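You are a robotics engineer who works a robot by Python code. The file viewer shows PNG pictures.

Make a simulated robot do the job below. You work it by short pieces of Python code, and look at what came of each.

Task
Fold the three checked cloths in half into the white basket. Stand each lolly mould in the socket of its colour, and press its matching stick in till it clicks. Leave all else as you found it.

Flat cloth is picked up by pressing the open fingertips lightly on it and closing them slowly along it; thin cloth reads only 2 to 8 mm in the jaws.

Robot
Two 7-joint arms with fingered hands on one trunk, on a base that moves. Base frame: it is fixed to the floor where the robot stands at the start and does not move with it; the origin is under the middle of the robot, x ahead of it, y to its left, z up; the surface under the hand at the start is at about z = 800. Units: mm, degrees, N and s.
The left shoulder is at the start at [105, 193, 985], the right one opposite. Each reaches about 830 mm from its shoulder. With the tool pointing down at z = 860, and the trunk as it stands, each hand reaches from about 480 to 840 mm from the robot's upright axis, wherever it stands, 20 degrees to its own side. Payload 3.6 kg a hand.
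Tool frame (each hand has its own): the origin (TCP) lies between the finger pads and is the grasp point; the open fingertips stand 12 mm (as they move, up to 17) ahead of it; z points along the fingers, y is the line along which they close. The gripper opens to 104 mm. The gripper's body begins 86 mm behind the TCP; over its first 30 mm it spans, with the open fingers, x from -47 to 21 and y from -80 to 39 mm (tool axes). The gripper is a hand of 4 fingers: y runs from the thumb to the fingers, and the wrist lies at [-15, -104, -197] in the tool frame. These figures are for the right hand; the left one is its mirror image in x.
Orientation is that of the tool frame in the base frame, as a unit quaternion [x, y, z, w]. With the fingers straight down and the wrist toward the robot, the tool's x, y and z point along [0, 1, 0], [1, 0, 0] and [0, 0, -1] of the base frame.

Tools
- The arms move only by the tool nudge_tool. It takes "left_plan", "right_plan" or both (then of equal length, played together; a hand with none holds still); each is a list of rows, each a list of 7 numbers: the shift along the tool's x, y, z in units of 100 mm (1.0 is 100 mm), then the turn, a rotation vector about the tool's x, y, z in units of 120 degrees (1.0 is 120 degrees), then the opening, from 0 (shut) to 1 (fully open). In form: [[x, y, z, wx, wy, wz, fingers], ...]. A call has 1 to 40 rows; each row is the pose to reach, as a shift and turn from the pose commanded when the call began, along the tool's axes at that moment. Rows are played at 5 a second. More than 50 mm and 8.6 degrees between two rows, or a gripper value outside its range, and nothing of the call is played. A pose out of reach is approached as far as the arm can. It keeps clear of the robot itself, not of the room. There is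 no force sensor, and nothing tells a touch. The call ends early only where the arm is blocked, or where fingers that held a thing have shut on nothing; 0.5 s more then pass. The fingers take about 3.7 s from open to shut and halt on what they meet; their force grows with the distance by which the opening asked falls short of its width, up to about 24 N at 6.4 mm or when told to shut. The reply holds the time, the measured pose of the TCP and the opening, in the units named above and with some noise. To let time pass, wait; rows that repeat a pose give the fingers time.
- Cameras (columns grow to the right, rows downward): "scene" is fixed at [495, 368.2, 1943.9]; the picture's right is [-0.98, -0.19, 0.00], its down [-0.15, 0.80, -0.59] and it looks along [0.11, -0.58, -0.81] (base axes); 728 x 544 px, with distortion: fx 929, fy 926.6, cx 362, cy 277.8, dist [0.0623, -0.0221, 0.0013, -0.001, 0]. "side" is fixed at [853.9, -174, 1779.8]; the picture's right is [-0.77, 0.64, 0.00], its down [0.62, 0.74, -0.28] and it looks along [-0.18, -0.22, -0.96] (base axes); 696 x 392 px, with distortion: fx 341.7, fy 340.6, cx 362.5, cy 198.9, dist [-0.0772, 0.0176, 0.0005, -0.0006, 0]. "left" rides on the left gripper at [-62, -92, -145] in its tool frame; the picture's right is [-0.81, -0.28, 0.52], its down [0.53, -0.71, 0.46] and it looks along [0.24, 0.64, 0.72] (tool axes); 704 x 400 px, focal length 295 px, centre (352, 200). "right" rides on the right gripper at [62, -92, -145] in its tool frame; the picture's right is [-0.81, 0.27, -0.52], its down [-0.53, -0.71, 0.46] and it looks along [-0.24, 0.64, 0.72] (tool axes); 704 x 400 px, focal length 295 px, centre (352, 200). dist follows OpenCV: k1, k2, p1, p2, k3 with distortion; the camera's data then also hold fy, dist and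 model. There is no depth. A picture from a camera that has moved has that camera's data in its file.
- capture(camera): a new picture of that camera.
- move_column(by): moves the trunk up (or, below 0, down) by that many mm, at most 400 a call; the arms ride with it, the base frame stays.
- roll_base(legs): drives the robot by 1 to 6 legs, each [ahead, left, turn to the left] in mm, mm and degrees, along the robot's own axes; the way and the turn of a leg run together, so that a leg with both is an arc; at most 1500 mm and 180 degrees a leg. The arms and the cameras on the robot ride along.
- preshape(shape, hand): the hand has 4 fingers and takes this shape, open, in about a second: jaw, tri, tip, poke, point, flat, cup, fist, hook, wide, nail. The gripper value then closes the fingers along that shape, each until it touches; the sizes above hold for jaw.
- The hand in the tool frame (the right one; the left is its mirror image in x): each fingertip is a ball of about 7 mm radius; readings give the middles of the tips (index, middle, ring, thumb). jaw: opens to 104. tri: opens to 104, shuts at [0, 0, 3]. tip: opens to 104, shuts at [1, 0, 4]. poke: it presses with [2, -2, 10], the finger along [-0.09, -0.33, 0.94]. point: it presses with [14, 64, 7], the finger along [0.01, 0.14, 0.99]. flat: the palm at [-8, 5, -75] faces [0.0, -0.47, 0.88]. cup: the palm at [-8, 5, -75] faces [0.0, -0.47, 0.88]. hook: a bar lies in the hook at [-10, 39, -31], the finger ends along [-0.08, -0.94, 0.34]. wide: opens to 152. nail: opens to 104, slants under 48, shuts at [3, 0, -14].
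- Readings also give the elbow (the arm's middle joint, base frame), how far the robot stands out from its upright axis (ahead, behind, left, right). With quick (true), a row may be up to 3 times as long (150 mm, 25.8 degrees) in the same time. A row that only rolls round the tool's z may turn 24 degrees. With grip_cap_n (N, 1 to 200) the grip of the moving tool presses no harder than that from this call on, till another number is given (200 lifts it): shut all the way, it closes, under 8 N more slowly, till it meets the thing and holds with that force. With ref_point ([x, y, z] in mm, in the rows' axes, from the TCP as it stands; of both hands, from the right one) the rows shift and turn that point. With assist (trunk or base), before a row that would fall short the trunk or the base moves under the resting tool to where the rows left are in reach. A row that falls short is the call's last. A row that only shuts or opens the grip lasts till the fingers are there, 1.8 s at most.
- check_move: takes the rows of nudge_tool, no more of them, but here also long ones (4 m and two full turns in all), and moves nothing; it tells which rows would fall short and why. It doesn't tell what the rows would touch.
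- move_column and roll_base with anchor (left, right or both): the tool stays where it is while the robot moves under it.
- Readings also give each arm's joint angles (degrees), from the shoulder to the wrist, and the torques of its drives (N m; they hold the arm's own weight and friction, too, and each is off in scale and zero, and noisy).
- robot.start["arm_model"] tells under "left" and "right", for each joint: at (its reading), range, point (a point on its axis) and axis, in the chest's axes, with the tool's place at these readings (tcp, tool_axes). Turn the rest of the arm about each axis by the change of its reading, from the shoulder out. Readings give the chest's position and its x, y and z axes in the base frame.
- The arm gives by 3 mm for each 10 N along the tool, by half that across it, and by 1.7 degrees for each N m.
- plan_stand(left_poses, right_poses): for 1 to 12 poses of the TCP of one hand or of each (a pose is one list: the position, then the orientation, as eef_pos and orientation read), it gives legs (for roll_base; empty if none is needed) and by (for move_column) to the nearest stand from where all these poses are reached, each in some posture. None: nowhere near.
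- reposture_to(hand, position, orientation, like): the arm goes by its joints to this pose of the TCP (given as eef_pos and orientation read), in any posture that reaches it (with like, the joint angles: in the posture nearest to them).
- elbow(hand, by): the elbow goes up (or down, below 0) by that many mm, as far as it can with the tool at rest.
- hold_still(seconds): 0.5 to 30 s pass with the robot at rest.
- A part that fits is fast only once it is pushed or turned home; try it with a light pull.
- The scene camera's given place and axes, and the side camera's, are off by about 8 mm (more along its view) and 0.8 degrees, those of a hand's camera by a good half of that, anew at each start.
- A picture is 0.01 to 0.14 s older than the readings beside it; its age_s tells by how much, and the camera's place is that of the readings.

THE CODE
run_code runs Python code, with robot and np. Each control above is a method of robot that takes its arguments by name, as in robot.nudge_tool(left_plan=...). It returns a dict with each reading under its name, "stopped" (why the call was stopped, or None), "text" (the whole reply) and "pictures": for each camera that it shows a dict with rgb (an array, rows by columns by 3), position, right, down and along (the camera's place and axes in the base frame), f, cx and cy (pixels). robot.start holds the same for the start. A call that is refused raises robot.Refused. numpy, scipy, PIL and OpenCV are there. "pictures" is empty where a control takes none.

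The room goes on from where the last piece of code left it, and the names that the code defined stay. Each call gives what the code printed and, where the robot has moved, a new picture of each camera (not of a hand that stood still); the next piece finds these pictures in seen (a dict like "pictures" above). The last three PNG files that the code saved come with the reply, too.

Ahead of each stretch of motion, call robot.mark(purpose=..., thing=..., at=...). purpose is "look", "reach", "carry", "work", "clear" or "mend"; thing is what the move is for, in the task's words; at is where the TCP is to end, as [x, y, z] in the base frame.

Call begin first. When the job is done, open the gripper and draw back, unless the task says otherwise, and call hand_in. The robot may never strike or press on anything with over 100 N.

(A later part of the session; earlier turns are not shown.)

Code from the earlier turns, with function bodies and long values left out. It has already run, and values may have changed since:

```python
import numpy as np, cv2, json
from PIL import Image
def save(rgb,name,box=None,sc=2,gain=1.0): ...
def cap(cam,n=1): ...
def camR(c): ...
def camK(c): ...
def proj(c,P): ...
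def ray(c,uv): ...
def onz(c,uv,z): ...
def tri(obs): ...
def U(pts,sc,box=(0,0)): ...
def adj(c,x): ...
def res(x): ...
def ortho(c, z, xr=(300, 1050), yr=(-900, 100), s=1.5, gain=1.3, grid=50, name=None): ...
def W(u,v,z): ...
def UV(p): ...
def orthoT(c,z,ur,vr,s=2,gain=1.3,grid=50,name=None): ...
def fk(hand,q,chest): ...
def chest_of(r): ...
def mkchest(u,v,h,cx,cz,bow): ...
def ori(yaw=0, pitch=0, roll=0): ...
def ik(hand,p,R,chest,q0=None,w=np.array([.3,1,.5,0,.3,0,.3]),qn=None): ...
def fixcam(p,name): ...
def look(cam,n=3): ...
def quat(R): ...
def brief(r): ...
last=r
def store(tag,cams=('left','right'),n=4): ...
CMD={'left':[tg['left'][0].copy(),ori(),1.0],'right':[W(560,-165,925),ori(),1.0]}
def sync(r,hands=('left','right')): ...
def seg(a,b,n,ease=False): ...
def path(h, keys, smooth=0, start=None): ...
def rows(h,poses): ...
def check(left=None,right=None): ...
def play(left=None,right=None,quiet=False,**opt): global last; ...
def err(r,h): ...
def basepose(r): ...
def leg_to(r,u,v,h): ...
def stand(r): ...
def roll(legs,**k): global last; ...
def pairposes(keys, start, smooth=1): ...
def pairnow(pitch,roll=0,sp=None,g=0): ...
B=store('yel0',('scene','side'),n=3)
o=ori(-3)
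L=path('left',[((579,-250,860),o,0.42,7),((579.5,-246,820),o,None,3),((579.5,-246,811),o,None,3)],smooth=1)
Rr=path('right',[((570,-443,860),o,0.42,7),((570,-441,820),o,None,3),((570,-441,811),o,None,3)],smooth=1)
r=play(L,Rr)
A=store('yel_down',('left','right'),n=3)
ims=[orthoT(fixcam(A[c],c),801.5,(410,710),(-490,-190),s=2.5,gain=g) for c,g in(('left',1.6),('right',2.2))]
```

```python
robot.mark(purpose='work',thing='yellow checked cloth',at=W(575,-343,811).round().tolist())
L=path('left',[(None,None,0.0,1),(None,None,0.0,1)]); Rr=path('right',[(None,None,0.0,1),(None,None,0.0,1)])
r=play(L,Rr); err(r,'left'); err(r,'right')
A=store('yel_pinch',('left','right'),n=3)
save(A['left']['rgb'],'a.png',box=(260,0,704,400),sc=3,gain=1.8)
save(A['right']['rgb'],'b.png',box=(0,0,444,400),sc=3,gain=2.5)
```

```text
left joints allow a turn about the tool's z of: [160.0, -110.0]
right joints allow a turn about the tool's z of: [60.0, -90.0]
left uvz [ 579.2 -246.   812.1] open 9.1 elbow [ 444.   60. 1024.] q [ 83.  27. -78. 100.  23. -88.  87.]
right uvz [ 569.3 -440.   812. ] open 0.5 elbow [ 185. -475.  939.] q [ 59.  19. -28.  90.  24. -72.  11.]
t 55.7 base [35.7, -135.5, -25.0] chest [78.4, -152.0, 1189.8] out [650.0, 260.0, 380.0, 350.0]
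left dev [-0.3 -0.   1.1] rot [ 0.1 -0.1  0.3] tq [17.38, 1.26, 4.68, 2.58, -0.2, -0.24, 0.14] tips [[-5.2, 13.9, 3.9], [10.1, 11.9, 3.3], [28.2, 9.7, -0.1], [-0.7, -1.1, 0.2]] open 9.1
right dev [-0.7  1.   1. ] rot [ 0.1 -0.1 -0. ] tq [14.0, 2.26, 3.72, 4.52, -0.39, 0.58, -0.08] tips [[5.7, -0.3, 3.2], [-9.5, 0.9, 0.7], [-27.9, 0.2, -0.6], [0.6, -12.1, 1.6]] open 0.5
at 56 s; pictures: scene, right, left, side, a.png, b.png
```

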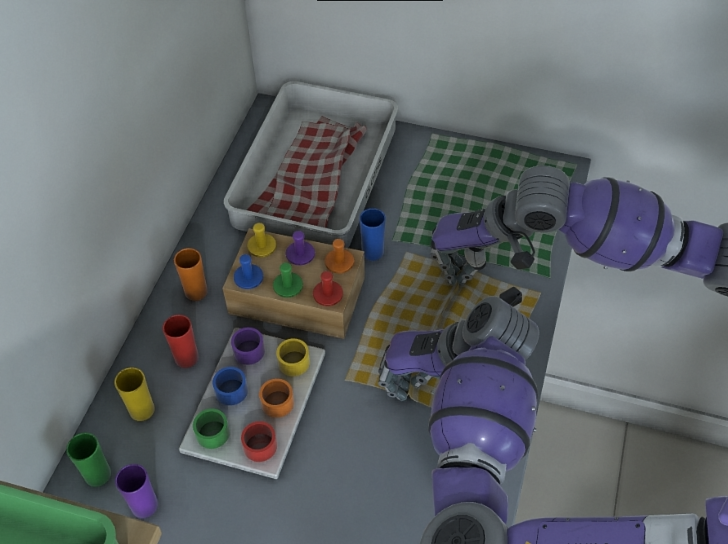

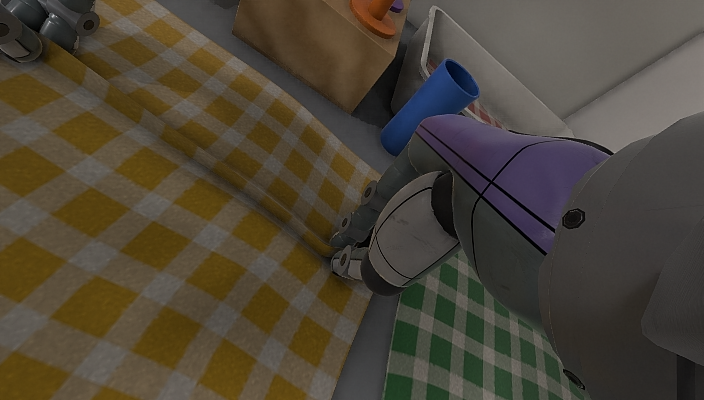

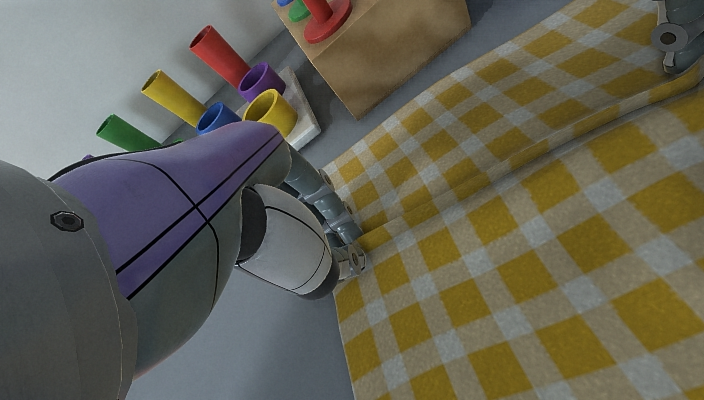

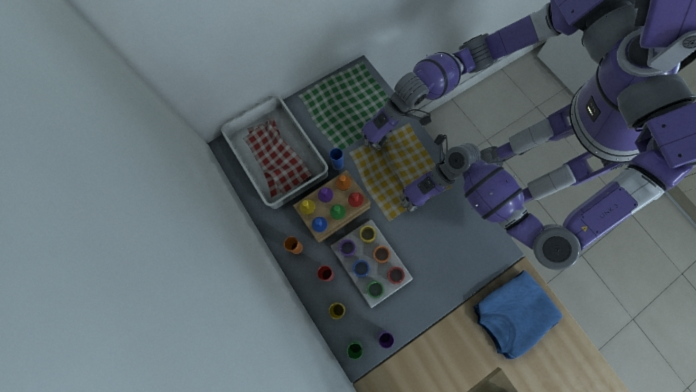

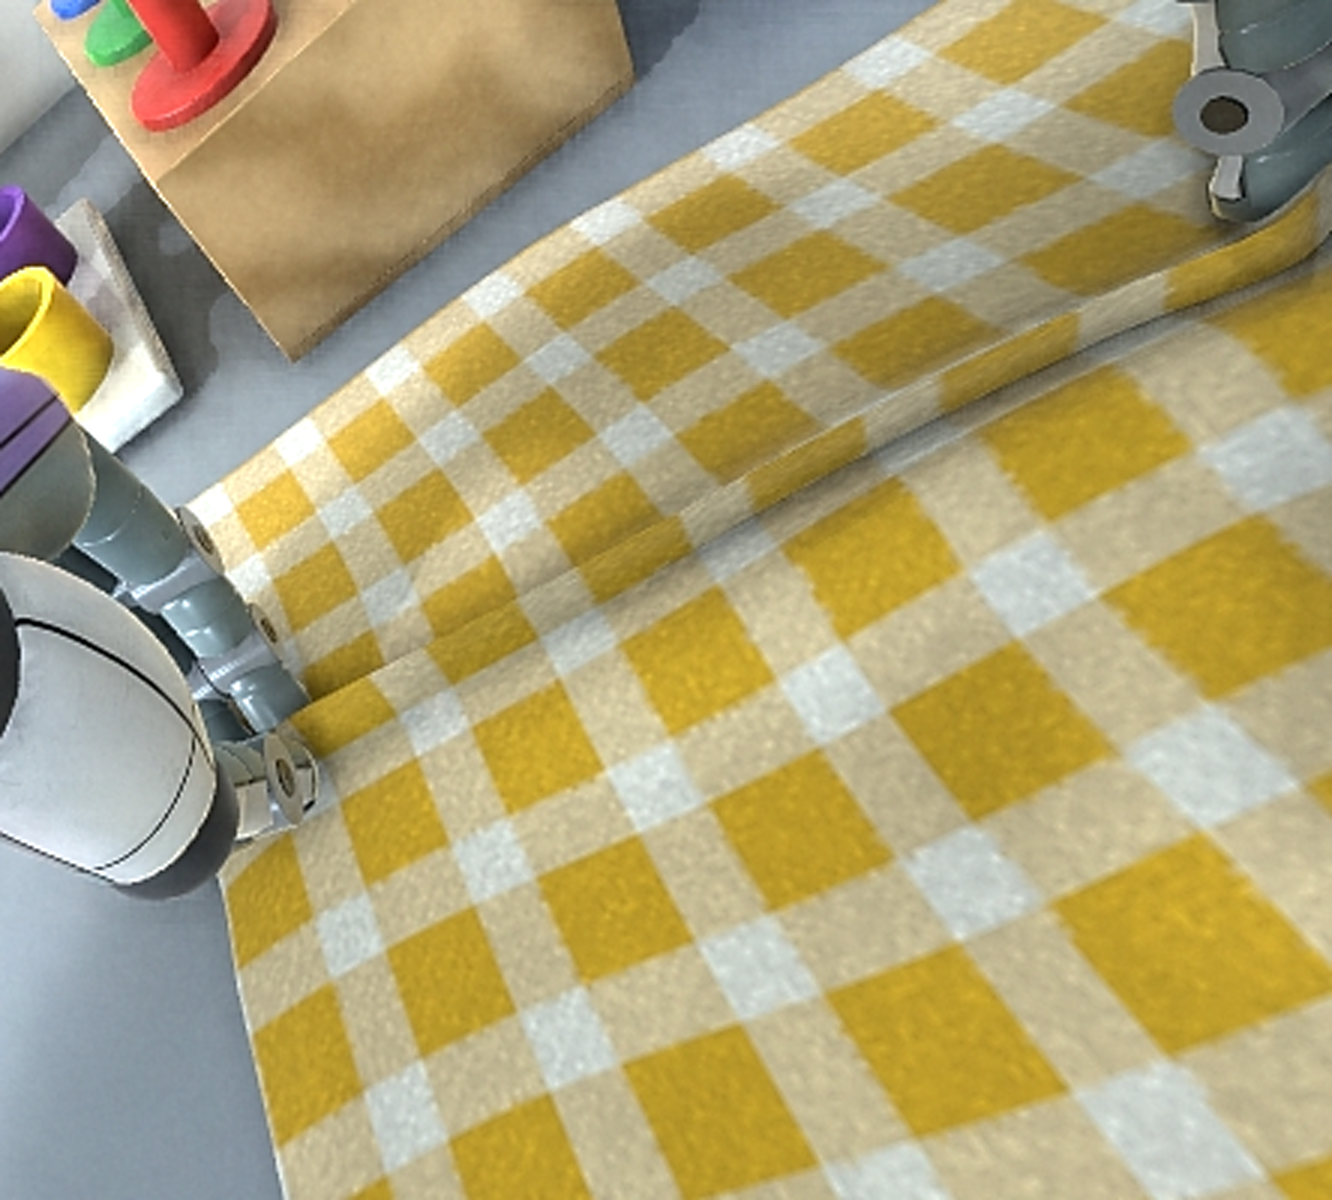

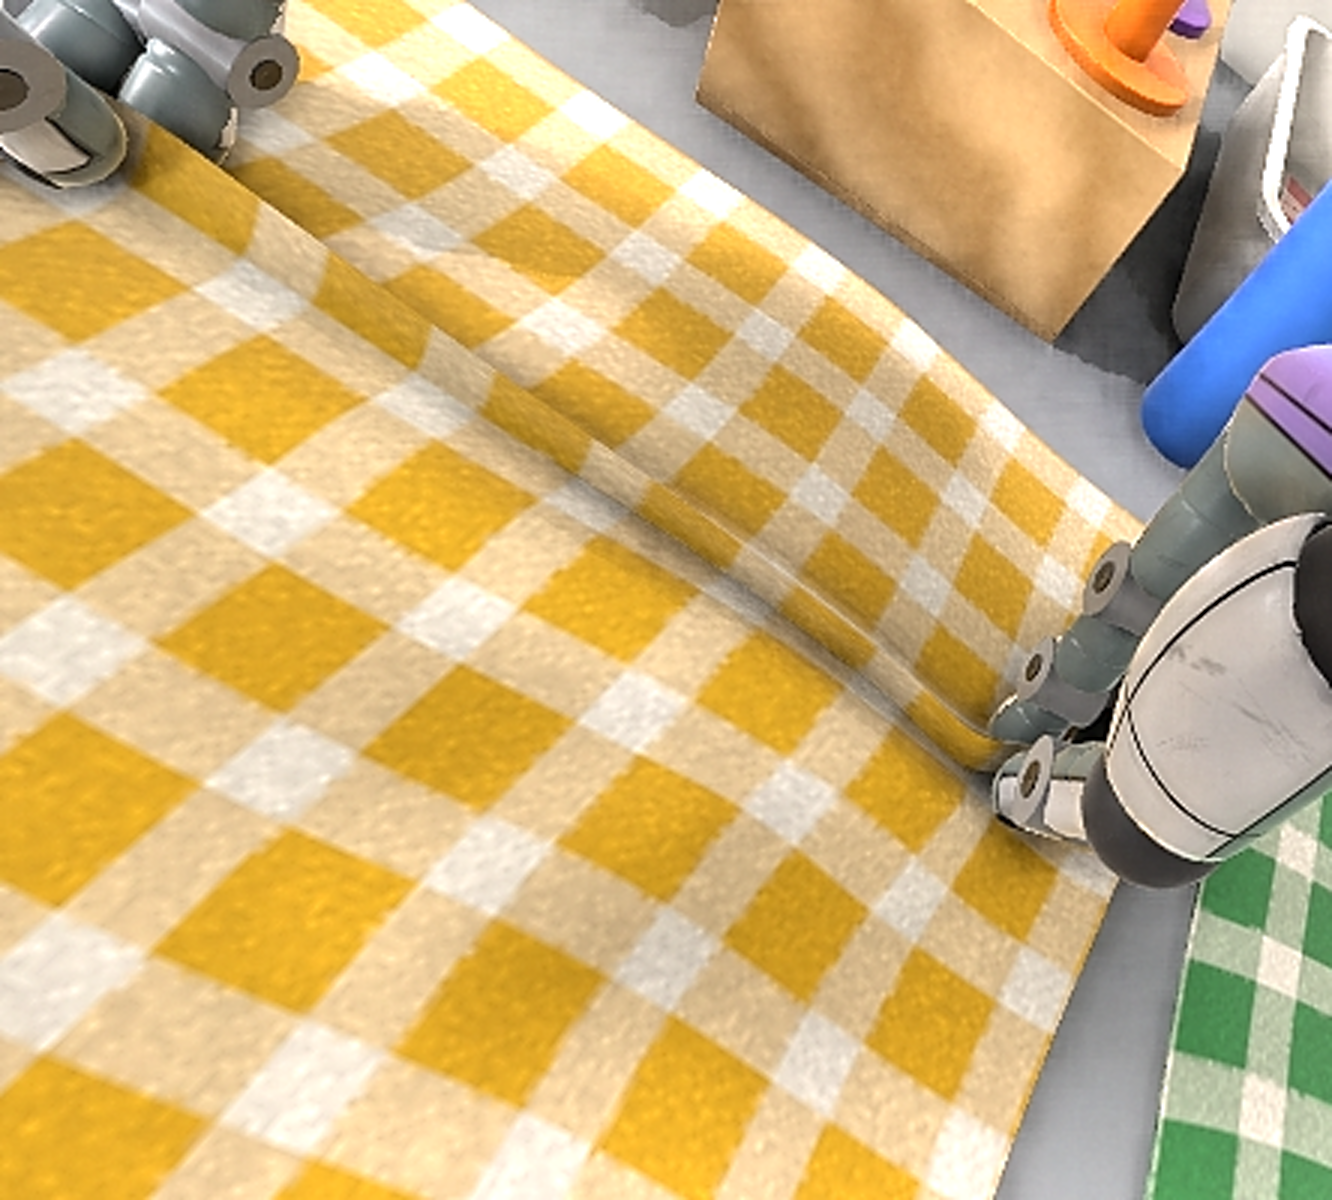

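```python
s0=pairnow(0); print(np.array(s0))
L,Rr=pairposes([((575,-343,826,-3,0,0,194,0),2),((577,-343,900,-3,5,0,192,0),5)],s0,smooth=1)
r=play(L,Rr); err(r,'left'); err(r,'right')
```

```text
[ 574.8 -343.5  811.    -2.8    0.     0.   195.2    0. ]
left joints allow a turn about the tool's z of: [230.0, -100.0]
right joints allow a turn about the tool's z of: [60.0, -110.0]
left uvz [ 581.7 -247.2  899.6] open 8.4 elbow [ 461.   62. 1059.] q [ 90.  28. -76. 109.  26. -97.  86.]
right uvz [ 572.7 -438.8  899.8] open 0.0 elbow [ 197. -487.  955.] q [ 63.  20. -25. 100.  26. -81.  14.]
t 58.4 base [35.7, -135.5, -25.0] chest [78.9, -152.4, 1190.2] out [640.0, 260.0, 380.0, 360.0]
left dev [-0.3 -0.1 -0.4] rot [-0.   0.2  0.2] tq [19.03, -0.12, 5.39, 2.51, -0.5, -0.15, 0.11] tips [[-5.2, 13.9, 3.9], [10.2, 10.5, 3.4], [27.5, 8.9, 0.5], [-0.7, -1.1, 0.2]] open 8.4
right dev [ 0.7  0.1 -0.2] rot [ 0.1  0.  -0.1] tq [15.55, 1.19, 3.95, 4.87, -0.22, 0.75, -0.04] tips [[7.4, -0.2, 3.5], [-11.0, -1.9, 1.0], [-27.9, 0.2, -0.6], [-0.4, -11.1, 1.7]] open 0.0
at 59 s; pictures: scene, right, left, side
```

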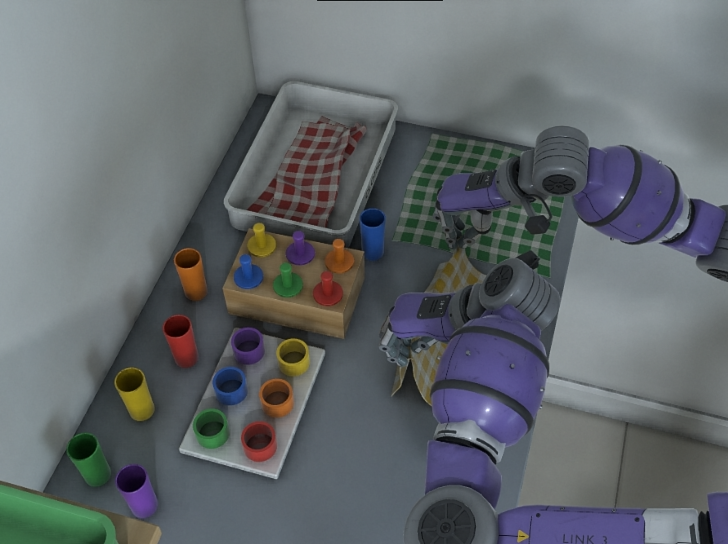

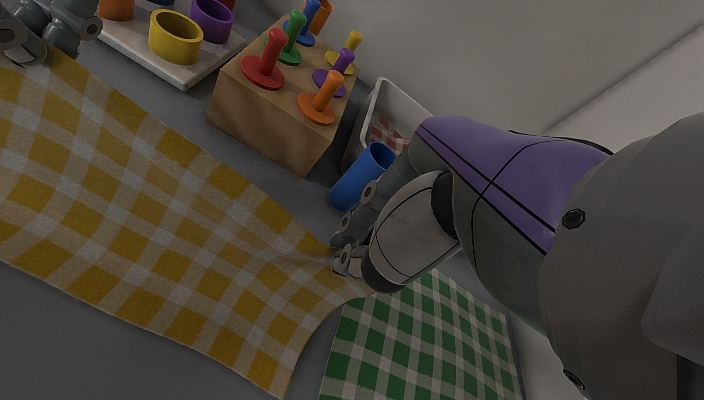

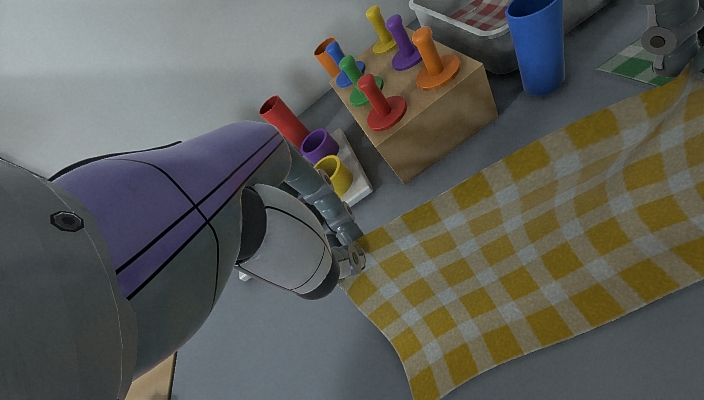

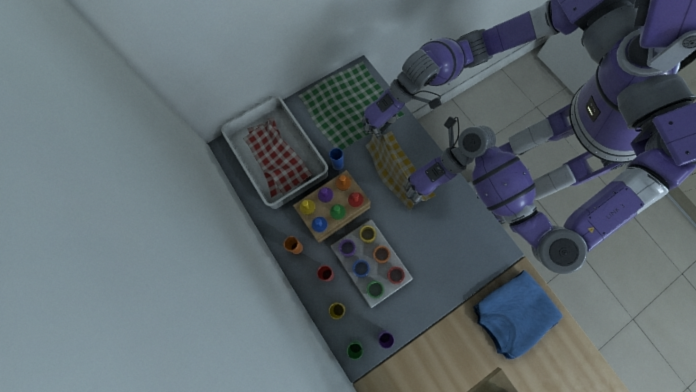

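```python
robot.mark(purpose='carry',thing='yellow checked cloth',at=W(800,-590,835).round().tolist())
L,Rr=pairposes([((578,-350,975,-3,11,0,192,0),4),((585,-470,1068,-3,20,0,192,0),7)],pairnow(5,sp=192),smooth=1)
print(check(L,Rr)[:60])
r=play(L,Rr); err(r,'left'); err(r,'right')
print(leg_to(last,268,-235,-19.4))
```

```text
every row is in reach
left fingertips at the last pose, as n
left joints allow a turn about the tool's z of: [160.0, -70.0]
right joints allow a turn about the tool's z of: [50.0, -100.0]
left uvz [ 589.8 -374.8 1067.6] open 8.4 elbow [ 467.  -74. 1146.] q [ 110.    5.  -74.   92.   23. -108.   83.]
right uvz [ 580.5 -566.5 1067.2] open 0.0 elbow [ 204. -550. 1020.] q [ 75.  30. -10.  97.  42. -80.   1.]
t 61.8 base [35.7, -135.5, -25.0] chest [79.1, -152.6, 1189.0] out [680.0, 260.0, 260.0, 420.0]
left dev [-0.2 -0.7 -0.4] rot [ 0.2  0.1 -0.2] tq [20.63, 0.38, 5.85, 1.26, -0.64, -0.1, 0.17] tips [[-5.2, 13.9, 3.9], [10.2, 10.5, 3.4], [27.5, 8.9, 0.5], [-1.1, 0.4, 0.2]] open 8.4
right dev [ 0.5 -0.6 -0.8] rot [-0.   0.1  0.2] tq [15.66, 3.78, 4.04, 4.42, -0.14, 0.98, 0.03] tips [[7.4, -0.2, 3.5], [-10.7, -0.7, 2.2], [-27.9, 0.2, -0.6], [0.1, -9.4, 2.1]] open 0.0
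[241.3251482599809, -24.74998183178503, 0.04404716800186111]
at 62 s; pictures: scene, right, left, side
```

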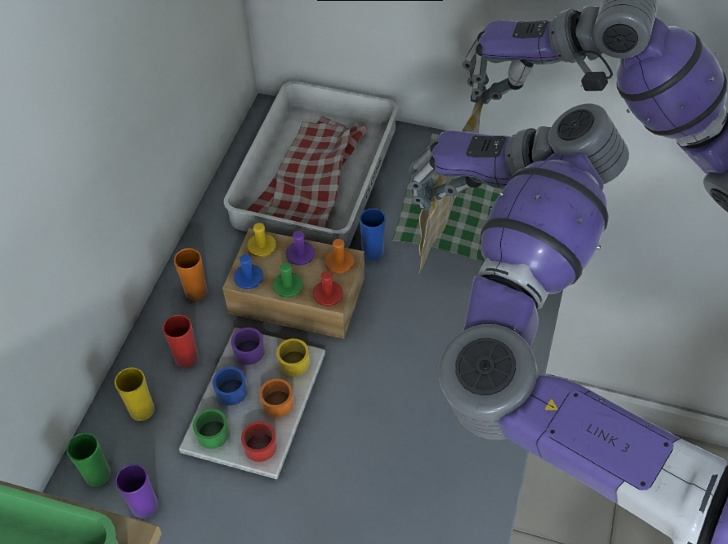

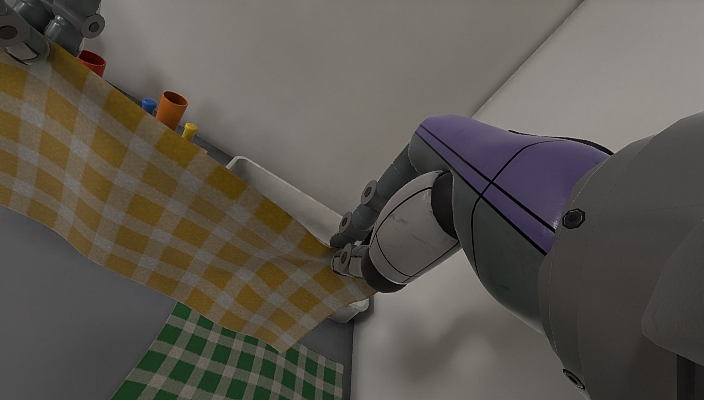

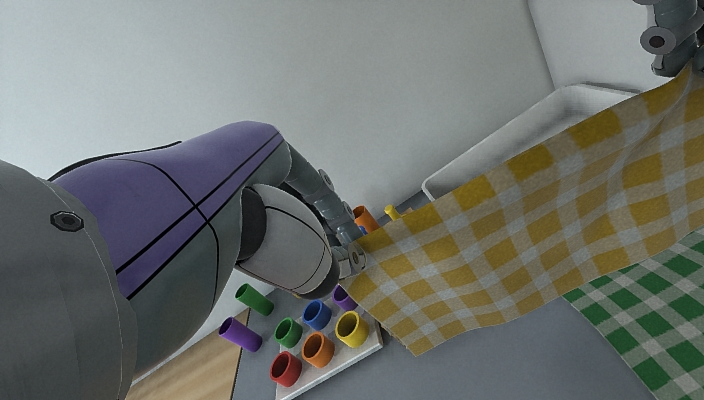

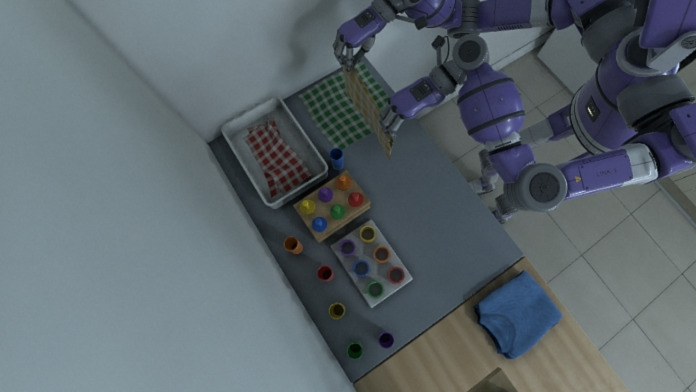

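```python
r=roll([leg_to(last,268,-225,-19.4)])
s0=pairnow(20,sp=192); print(np.array(s0))
L,Rr=pairposes([((870,-585,1030,0,18,6,192,0),4),((918,-590,985,0,15,6,192,0),4),((920,-590,962,0,15,6,192,0),2)],s0,smooth=2)
print(check(L,Rr)[:80])
r=play(L,Rr); err(r,'left'); err(r,'right')
A=store('yel_bask',('left','right','scene','side'),n=3)
save(A['scene']['rgb'],'c.png',box=(200,0,460,260),sc=4,gain=1.4)
```

```text
left uvz [ 806.7 -467.3 1067.1] open 8.4 elbow [ 684. -166. 1146.] q [ 109.    5.  -74.   92.   23. -108.   83.]
right uvz [ 797.4 -659.2 1066.8] open 0.0 elbow [ 421. -642. 1020.] q [ 75.  30. -10.  97.  42. -80.   2.]
t 64.5 base [239.6, -243.6, -25.0] chest [285.9, -266.0, 1189.0] out [690.0, 260.0, 260.0, 420.0]
stand [ 262.  -219.3  -19.4]
[ 802.  -563.2 1066.9   -2.8   20.     0.   192.     0. ]
every row is in reach
left fingertips at the last pose, as now bent (base frame)
left joints allow a turn about the tool's z of: [100.0, -30.0]
right joints allow a turn about the tool's z of: [50.0, -20.0]
left uvz [ 919.7 -494.2  962.1] open 8.4 elbow [ 668. -191. 1107.] q [102.  -0. -74.  58.  19. -78.  82.]
right uvz [ 918.7 -685.9  962.8] open 0.0 elbow [ 499. -596. 1063.] q [ 89.  17. -21.  50.  38. -56. -20.]
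t 68.6 base [240.0, -243.8, -25.0] chest [285.9, -265.9, 1188.3] out [810.0, 260.0, 260.0, 350.0]
left dev [-0.3 -0.2  0.1] rot [-0.1 -0.3  0.1] tq [24.16, -1.64, 4.02, 2.44, -0.54, -0.07, 0.09] tips [[-5.2, 13.9, 3.9], [10.2, 10.5, 3.4], [27.5, 8.9, 0.5], [-1.1, 0.4, 0.2]] open 8.4
right dev [-1.3  0.1  0.8] rot [-0.1 -0.   0.1] tq [20.75, 1.52, 2.73, 6.19, 0.02, 0.87, -0.07] tips [[7.3, 1.0, 2.4], [-10.7, -0.7, 2.2], [-27.9, 0.2, -0.6], [0.1, -9.4, 2.1]] open 0.0
at 69 s; pictures: scene, right, left, side, c.png
```

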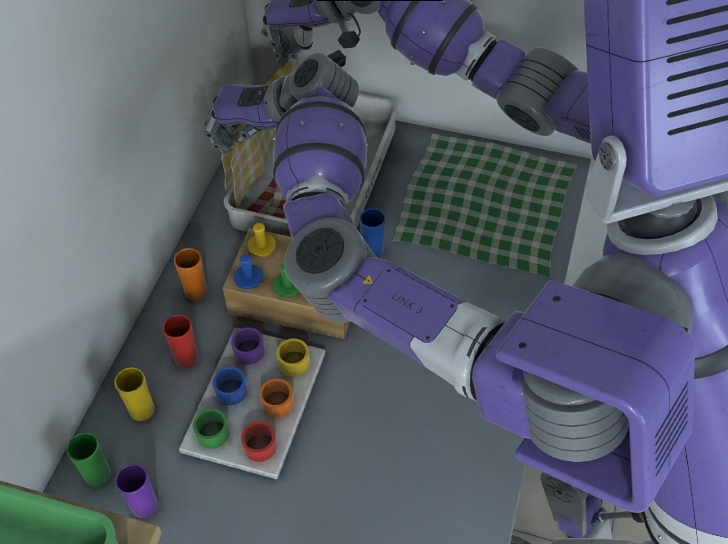

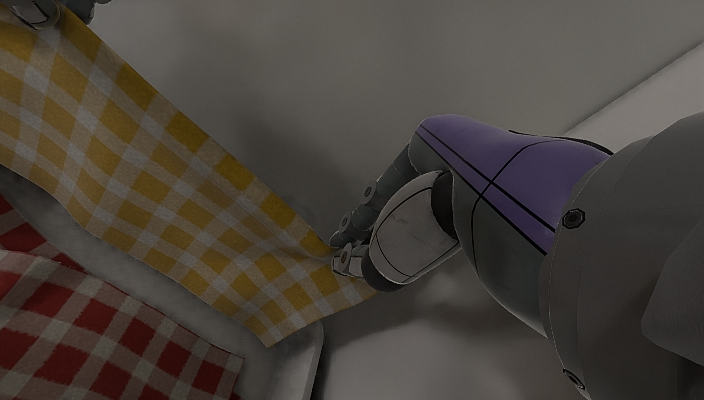

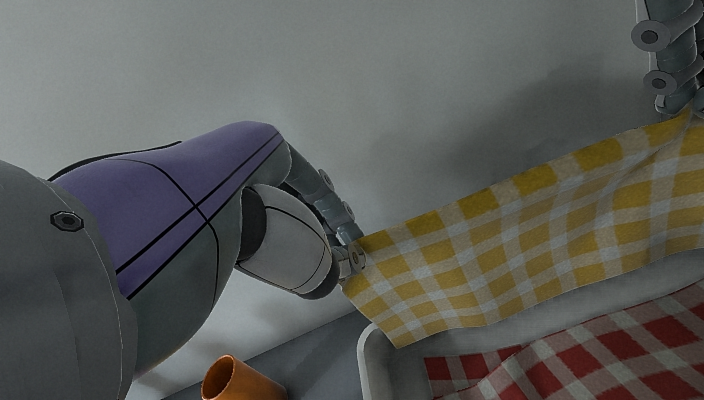

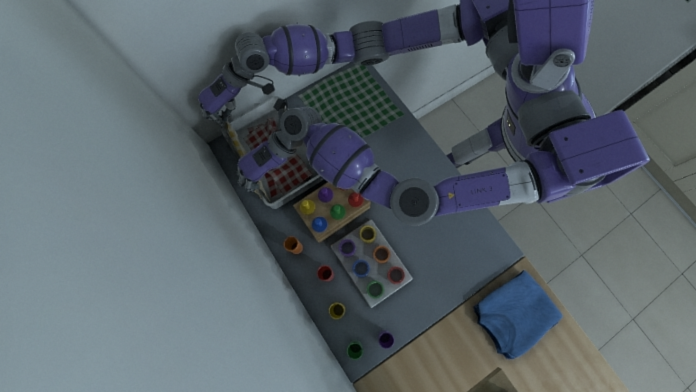

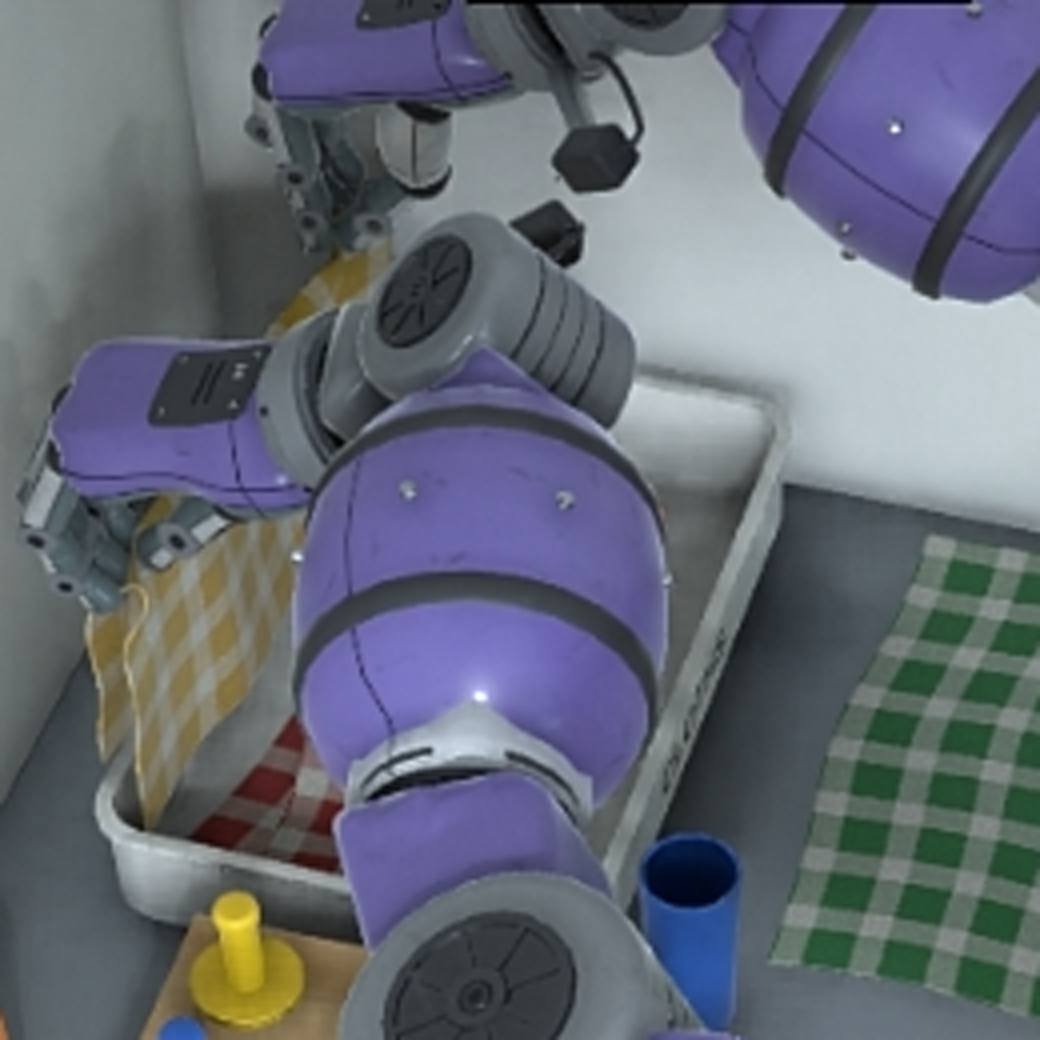

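```python
robot.mark(purpose='work',thing='yellow checked cloth',at=W(792,-590,836).round().tolist())
L,Rr=pairposes([((908,-590,942,0,15,6,192,0),2),((878,-590,908,0,14,6,192,0),3),((832,-590,864,0,12,6,192,0),4),((793,-590,837,0,10,6,192,0),4)],pairnow(15,6),smooth=1)
r=play(L,Rr); err(r,'left'); err(r,'right')
A=store('yel_laid',('left','right','scene','side'),n=3)
save(A['scene']['rgb'],'c.png',box=(200,0,460,260),sc=4,gain=1.4)
save(A['side']['rgb'],'b.png',box=(200,40,400,240),sc=5,gain=1.6)
```

```text
left joints allow a turn about the tool's z of: [80.0, -50.0]
right joints allow a turn about the tool's z of: [50.0, -70.0]
left uvz [ 792.9 -493.6  836.8] open 8.4 elbow [ 643. -172. 1028.] q [ 88.   2. -82.  76.  12. -87.  97.]
right uvz [ 792.1 -685.5  838.6] open 0.0 elbow [ 377. -617.  961.] q [ 60.  29. -16.  80.  38. -58. -13.]
t 72.4 base [240.0, -243.8, -25.0] chest [286.0, -265.8, 1188.6] out [690.0, 260.0, 260.0, 410.0]
left dev [-0.1  0.4 -0.2] rot [-0.1  0.  -0. ] tq [20.79, -3.75, 5.22, 2.55, -0.45, -0.15, 0.06] tips [[-5.2, 13.9, 3.9], [10.2, 10.5, 3.4], [27.5, 8.9, 0.5], [-0.7, -1.6, 0.6]] open 8.4
right dev [-0.9  0.5  1.6] rot [ 0.1 -0.  -0. ] tq [14.77, 5.79, 4.47, 5.63, -0.08, 0.71, 0.0] tips [[7.2, 0.8, 4.2], [-11.6, -0.3, 1.9], [-27.9, 0.2, -0.6], [0.1, -9.4, 2.1]] open 0.0
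at 72 s; pictures: scene, right, left, side, c.png, b.png
```

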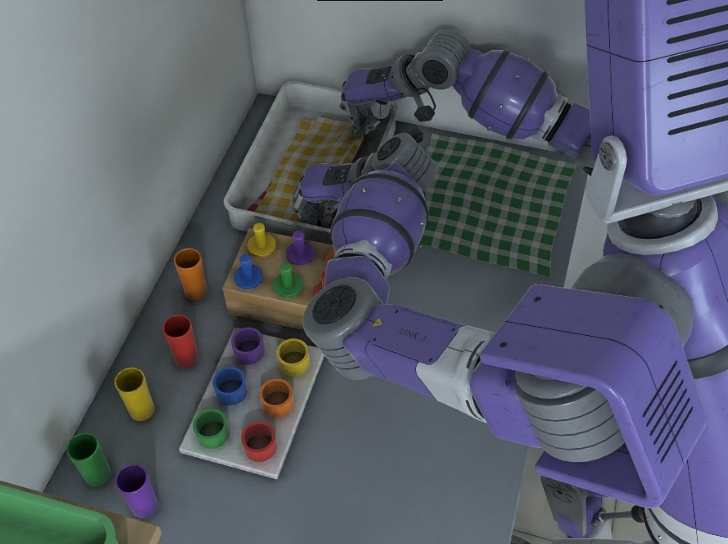

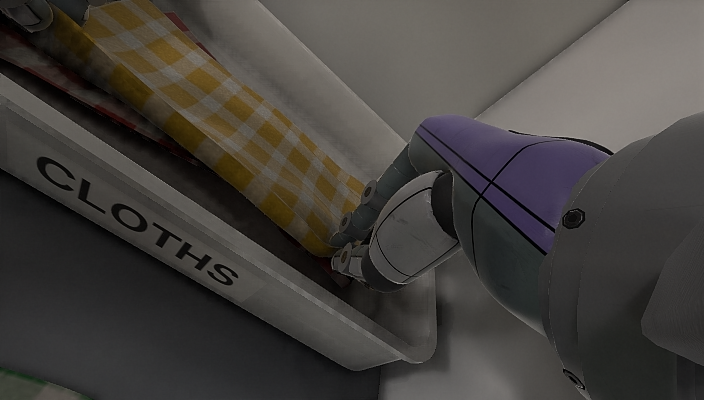

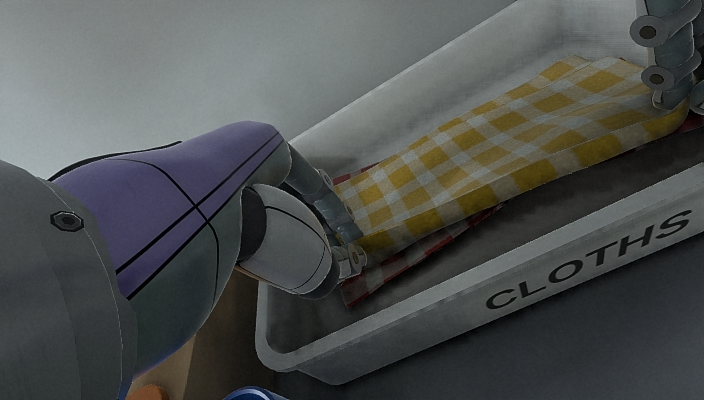

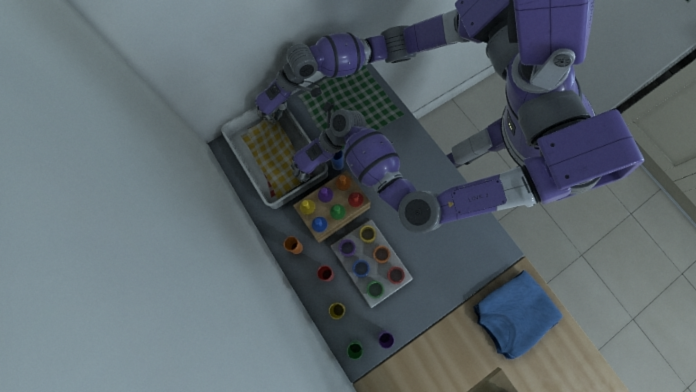

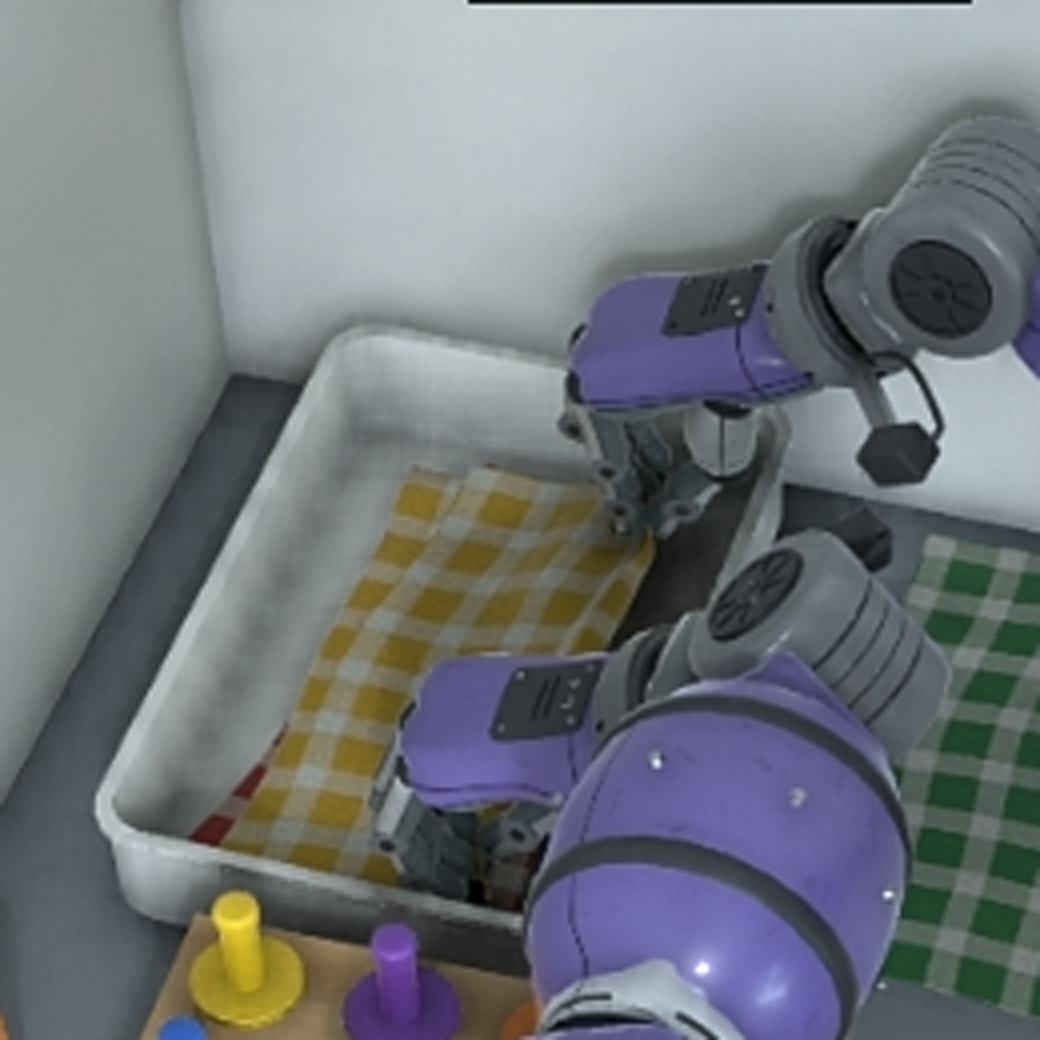

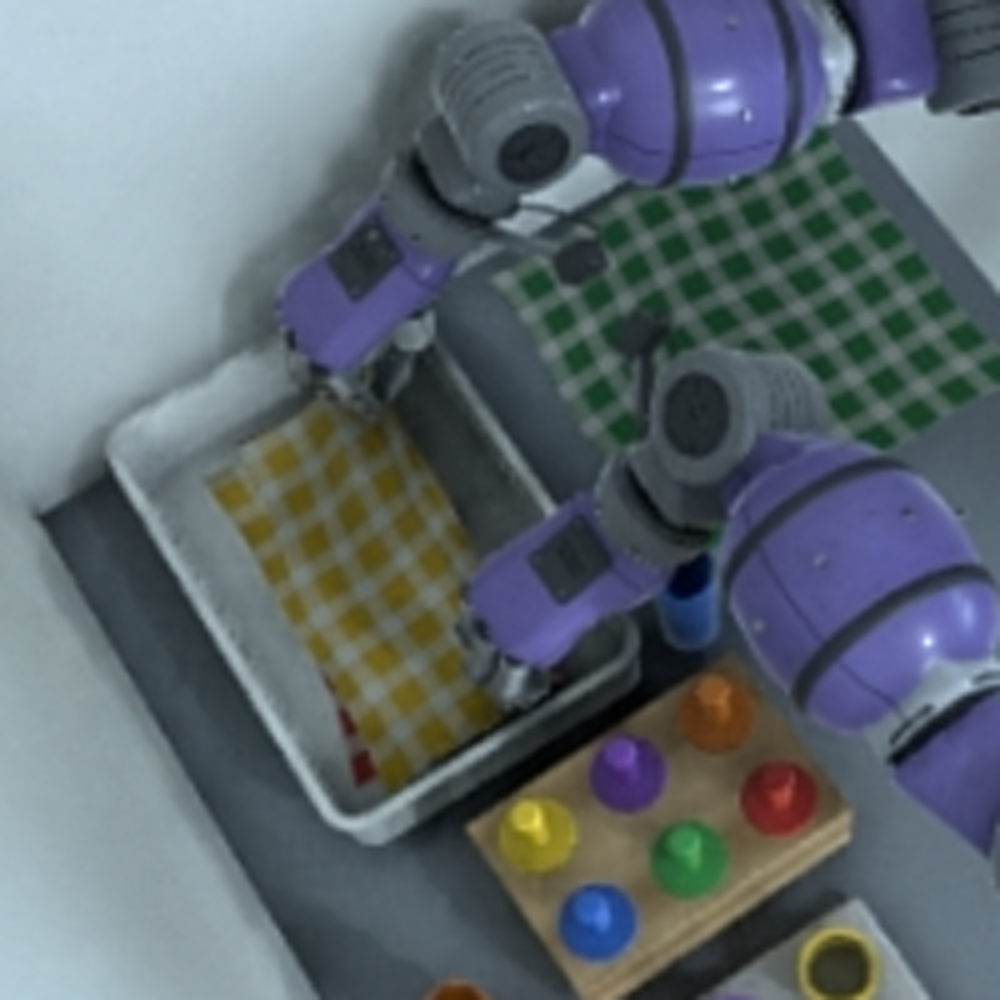

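```python
robot.mark(purpose='clear',thing='yellow checked cloth',at=W(785,-587,930).round().tolist())
L,Rr=pairposes([((793,-590,837,0,10,6,192,0.26),1),((792,-590,853,0,10,6,192,0.28),2),((788,-588,925,0,5,6,176,0.42),5)],pairnow(10,6),smooth=0)
r=play(L,Rr); err(r,'left'); err(r,'right')
A=store('yel_rel',('left','right','scene','side'),n=3)
ims=[orthoT(fixcam(A[c],c),815,(730,960),(-760,-420),s=2.2,gain=g) for c,g in(('left',2),('right',2.5),('scene',1.5),('side',1.7))]
Image.fromarray(np.vstack([np.hstack(ims[:2]),np.hstack(ims[2:])])).save('c.png')
```

```text
left joints allow a turn about the tool's z of: [140.0, -50.0]
right joints allow a turn about the tool's z of: [40.0, -70.0]
left uvz [ 788.2 -500.1  925.2] open 43.4 elbow [ 659. -179. 1068.] q [ 95.   1. -74.  81.  22. -96.  90.]
right uvz [ 786.6 -676.   926.8] open 43.2 elbow [ 404. -634.  994.] q [ 69.  30. -18.  87.  38. -76.  -6.]
t 75.3 base [240.0, -243.8, -25.0] chest [285.9, -265.8, 1188.4] out [710.0, 260.0, 260.0, 420.0]
left dev [ 0.2 -0.1  0.2] rot [-0.2 -0.1  0. ] tq [21.22, -2.24, 5.02, 2.88, -0.53, -0.07, 0.2] tips [[-6.5, 28.5, 4.1], [11.0, 29.0, 3.7], [28.3, 28.9, -0.8], [0.4, -30.1, 2.7]] open 43.4
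right dev [-1.4  0.   1.8] rot [-0.2 -0.2 -0.2] tq [16.33, 3.83, 4.47, 4.64, 0.09, 0.69, -0.06] tips [[6.3, 29.1, 3.8], [-11.0, 29.2, 3.5], [-28.3, 30.2, -0.7], [0.2, -29.5, 2.9]] open 43.2
at 75 s; pictures: scene, right, left, side, c.png
```

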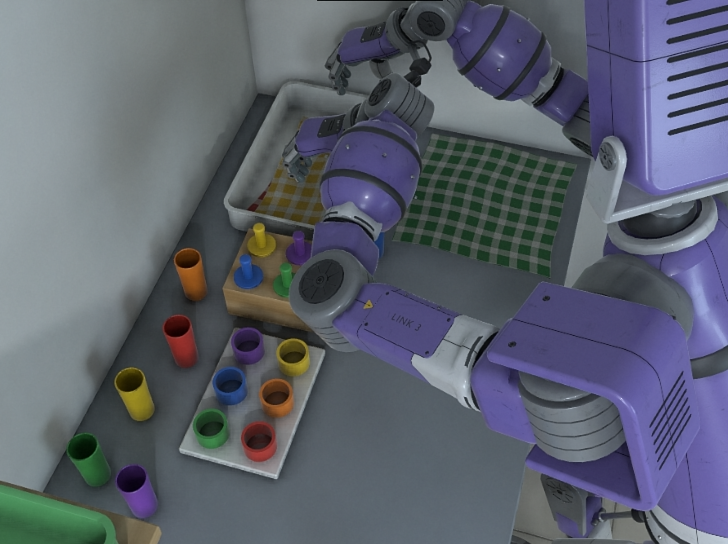

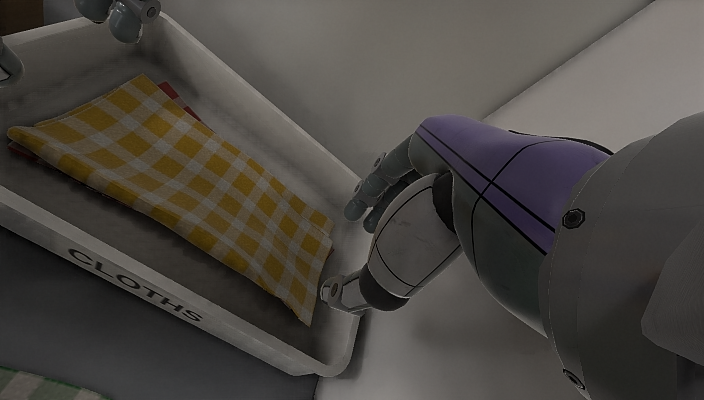

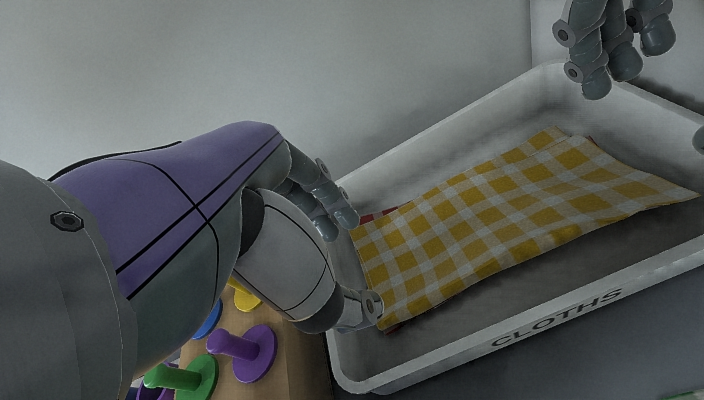

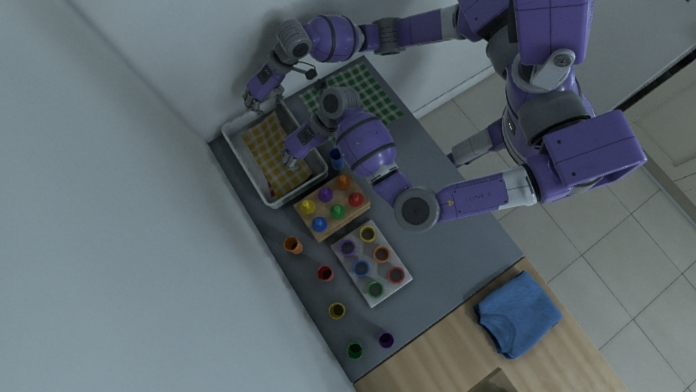

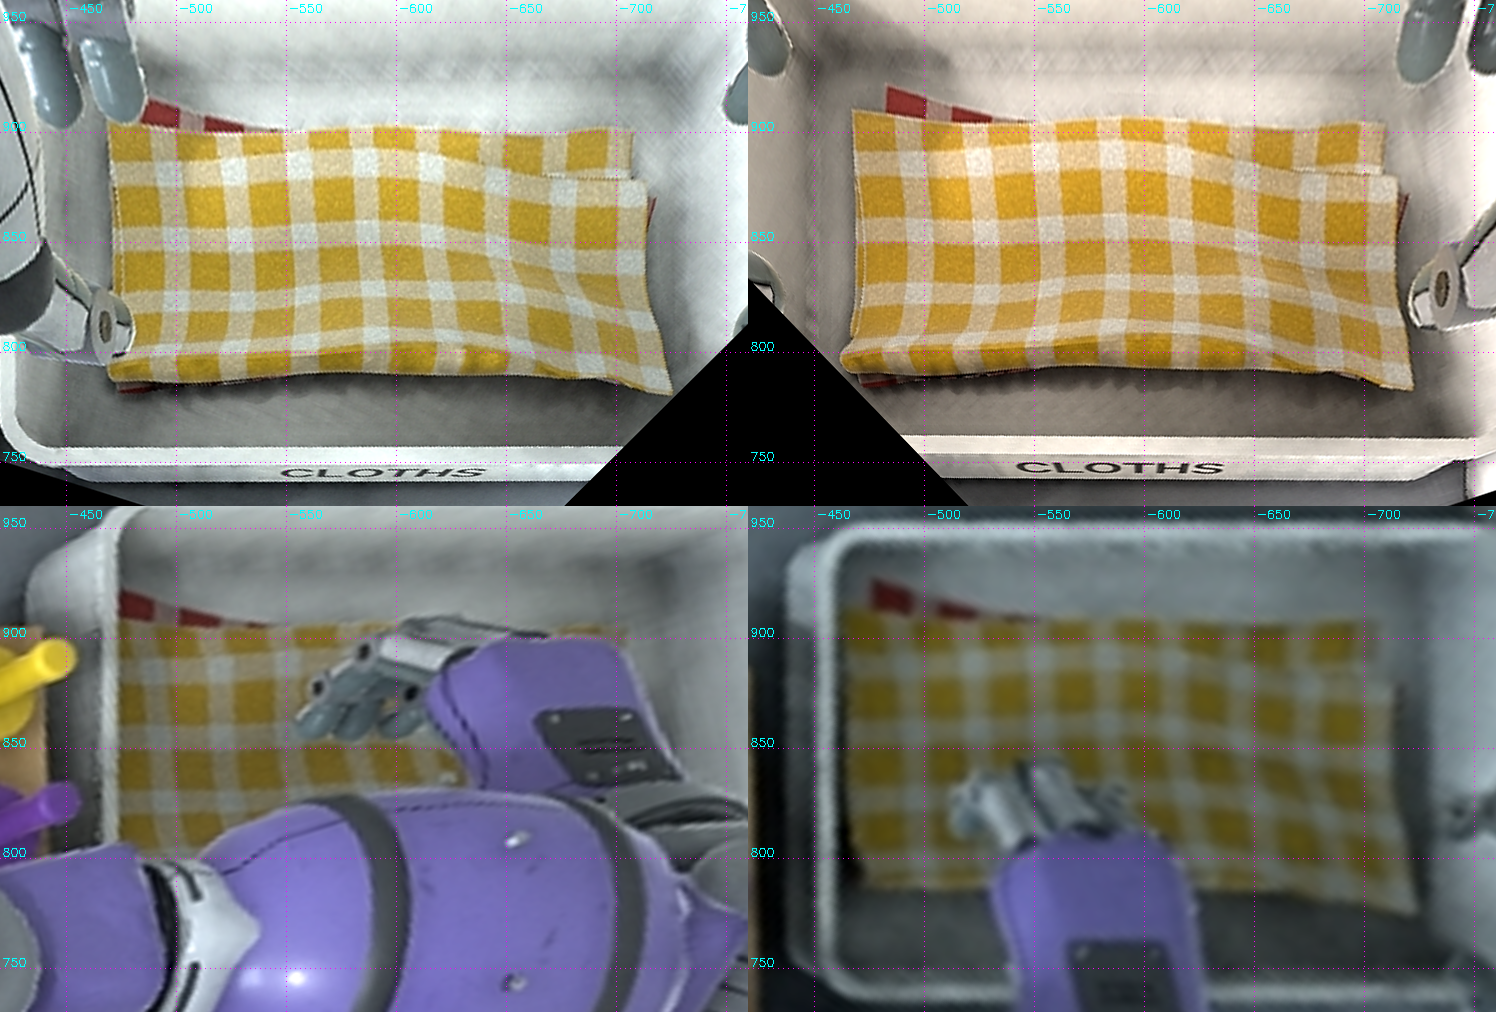

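```python
robot.mark(purpose='reach',thing='green checked cloth',at=W(575,-603,812).round().tolist())
r=roll([leg_to(last,48,-222,-19.4)])
o=ori(0,0,6)
L=path('left',[((575,-516,860),o,0.42,3),((575,-517,820),o,None,3),((575,-517,811),o,None,3)],smooth=1)
Rr=path('right',[((574,-688,860),o,0.42,3),((574,-690,820),o,None,3),((574,-690,811),o,None,3)],smooth=1)
print(check(L,Rr)[:60])
ch=chest_of(last)
q=np.array(last['right_joint angles']); q2,e,pts=ik('right',Rr[-1][0],o,ch,q0=q,qn=q,w=np.ones(7)); print(UV(pts).round())
```

```text
left uvz [ 573.  -500.   925.5] open 43.7 elbow [ 444. -179. 1068.] q [ 95.   1. -74.  81.  22. -96.  90.]
right uvz [ 572.1 -675.8  926.7] open 43.2 elbow [ 190. -635.  994.] q [ 69.  30. -18.  87.  38. -76.  -6.]
t 77.3 base [21.9, -228.0, -24.6] chest [71.2, -245.9, 1188.5] out [710.0, 260.0, 260.0, 420.0]
stand [  43.8 -224.8  -19.3]
every row is in reach
left fingertips at the last pose, as n
[[  70. -361. 1179.]
 [  48. -425. 1179.]
 [  83. -483. 1114.]
 [ 191. -615.  975.]
 [ 281. -649.  970.]
 [ 470. -684. 1009.]
 [ 503. -689.  965.]]
at 77 s; pictures: scene, right, left, side
```

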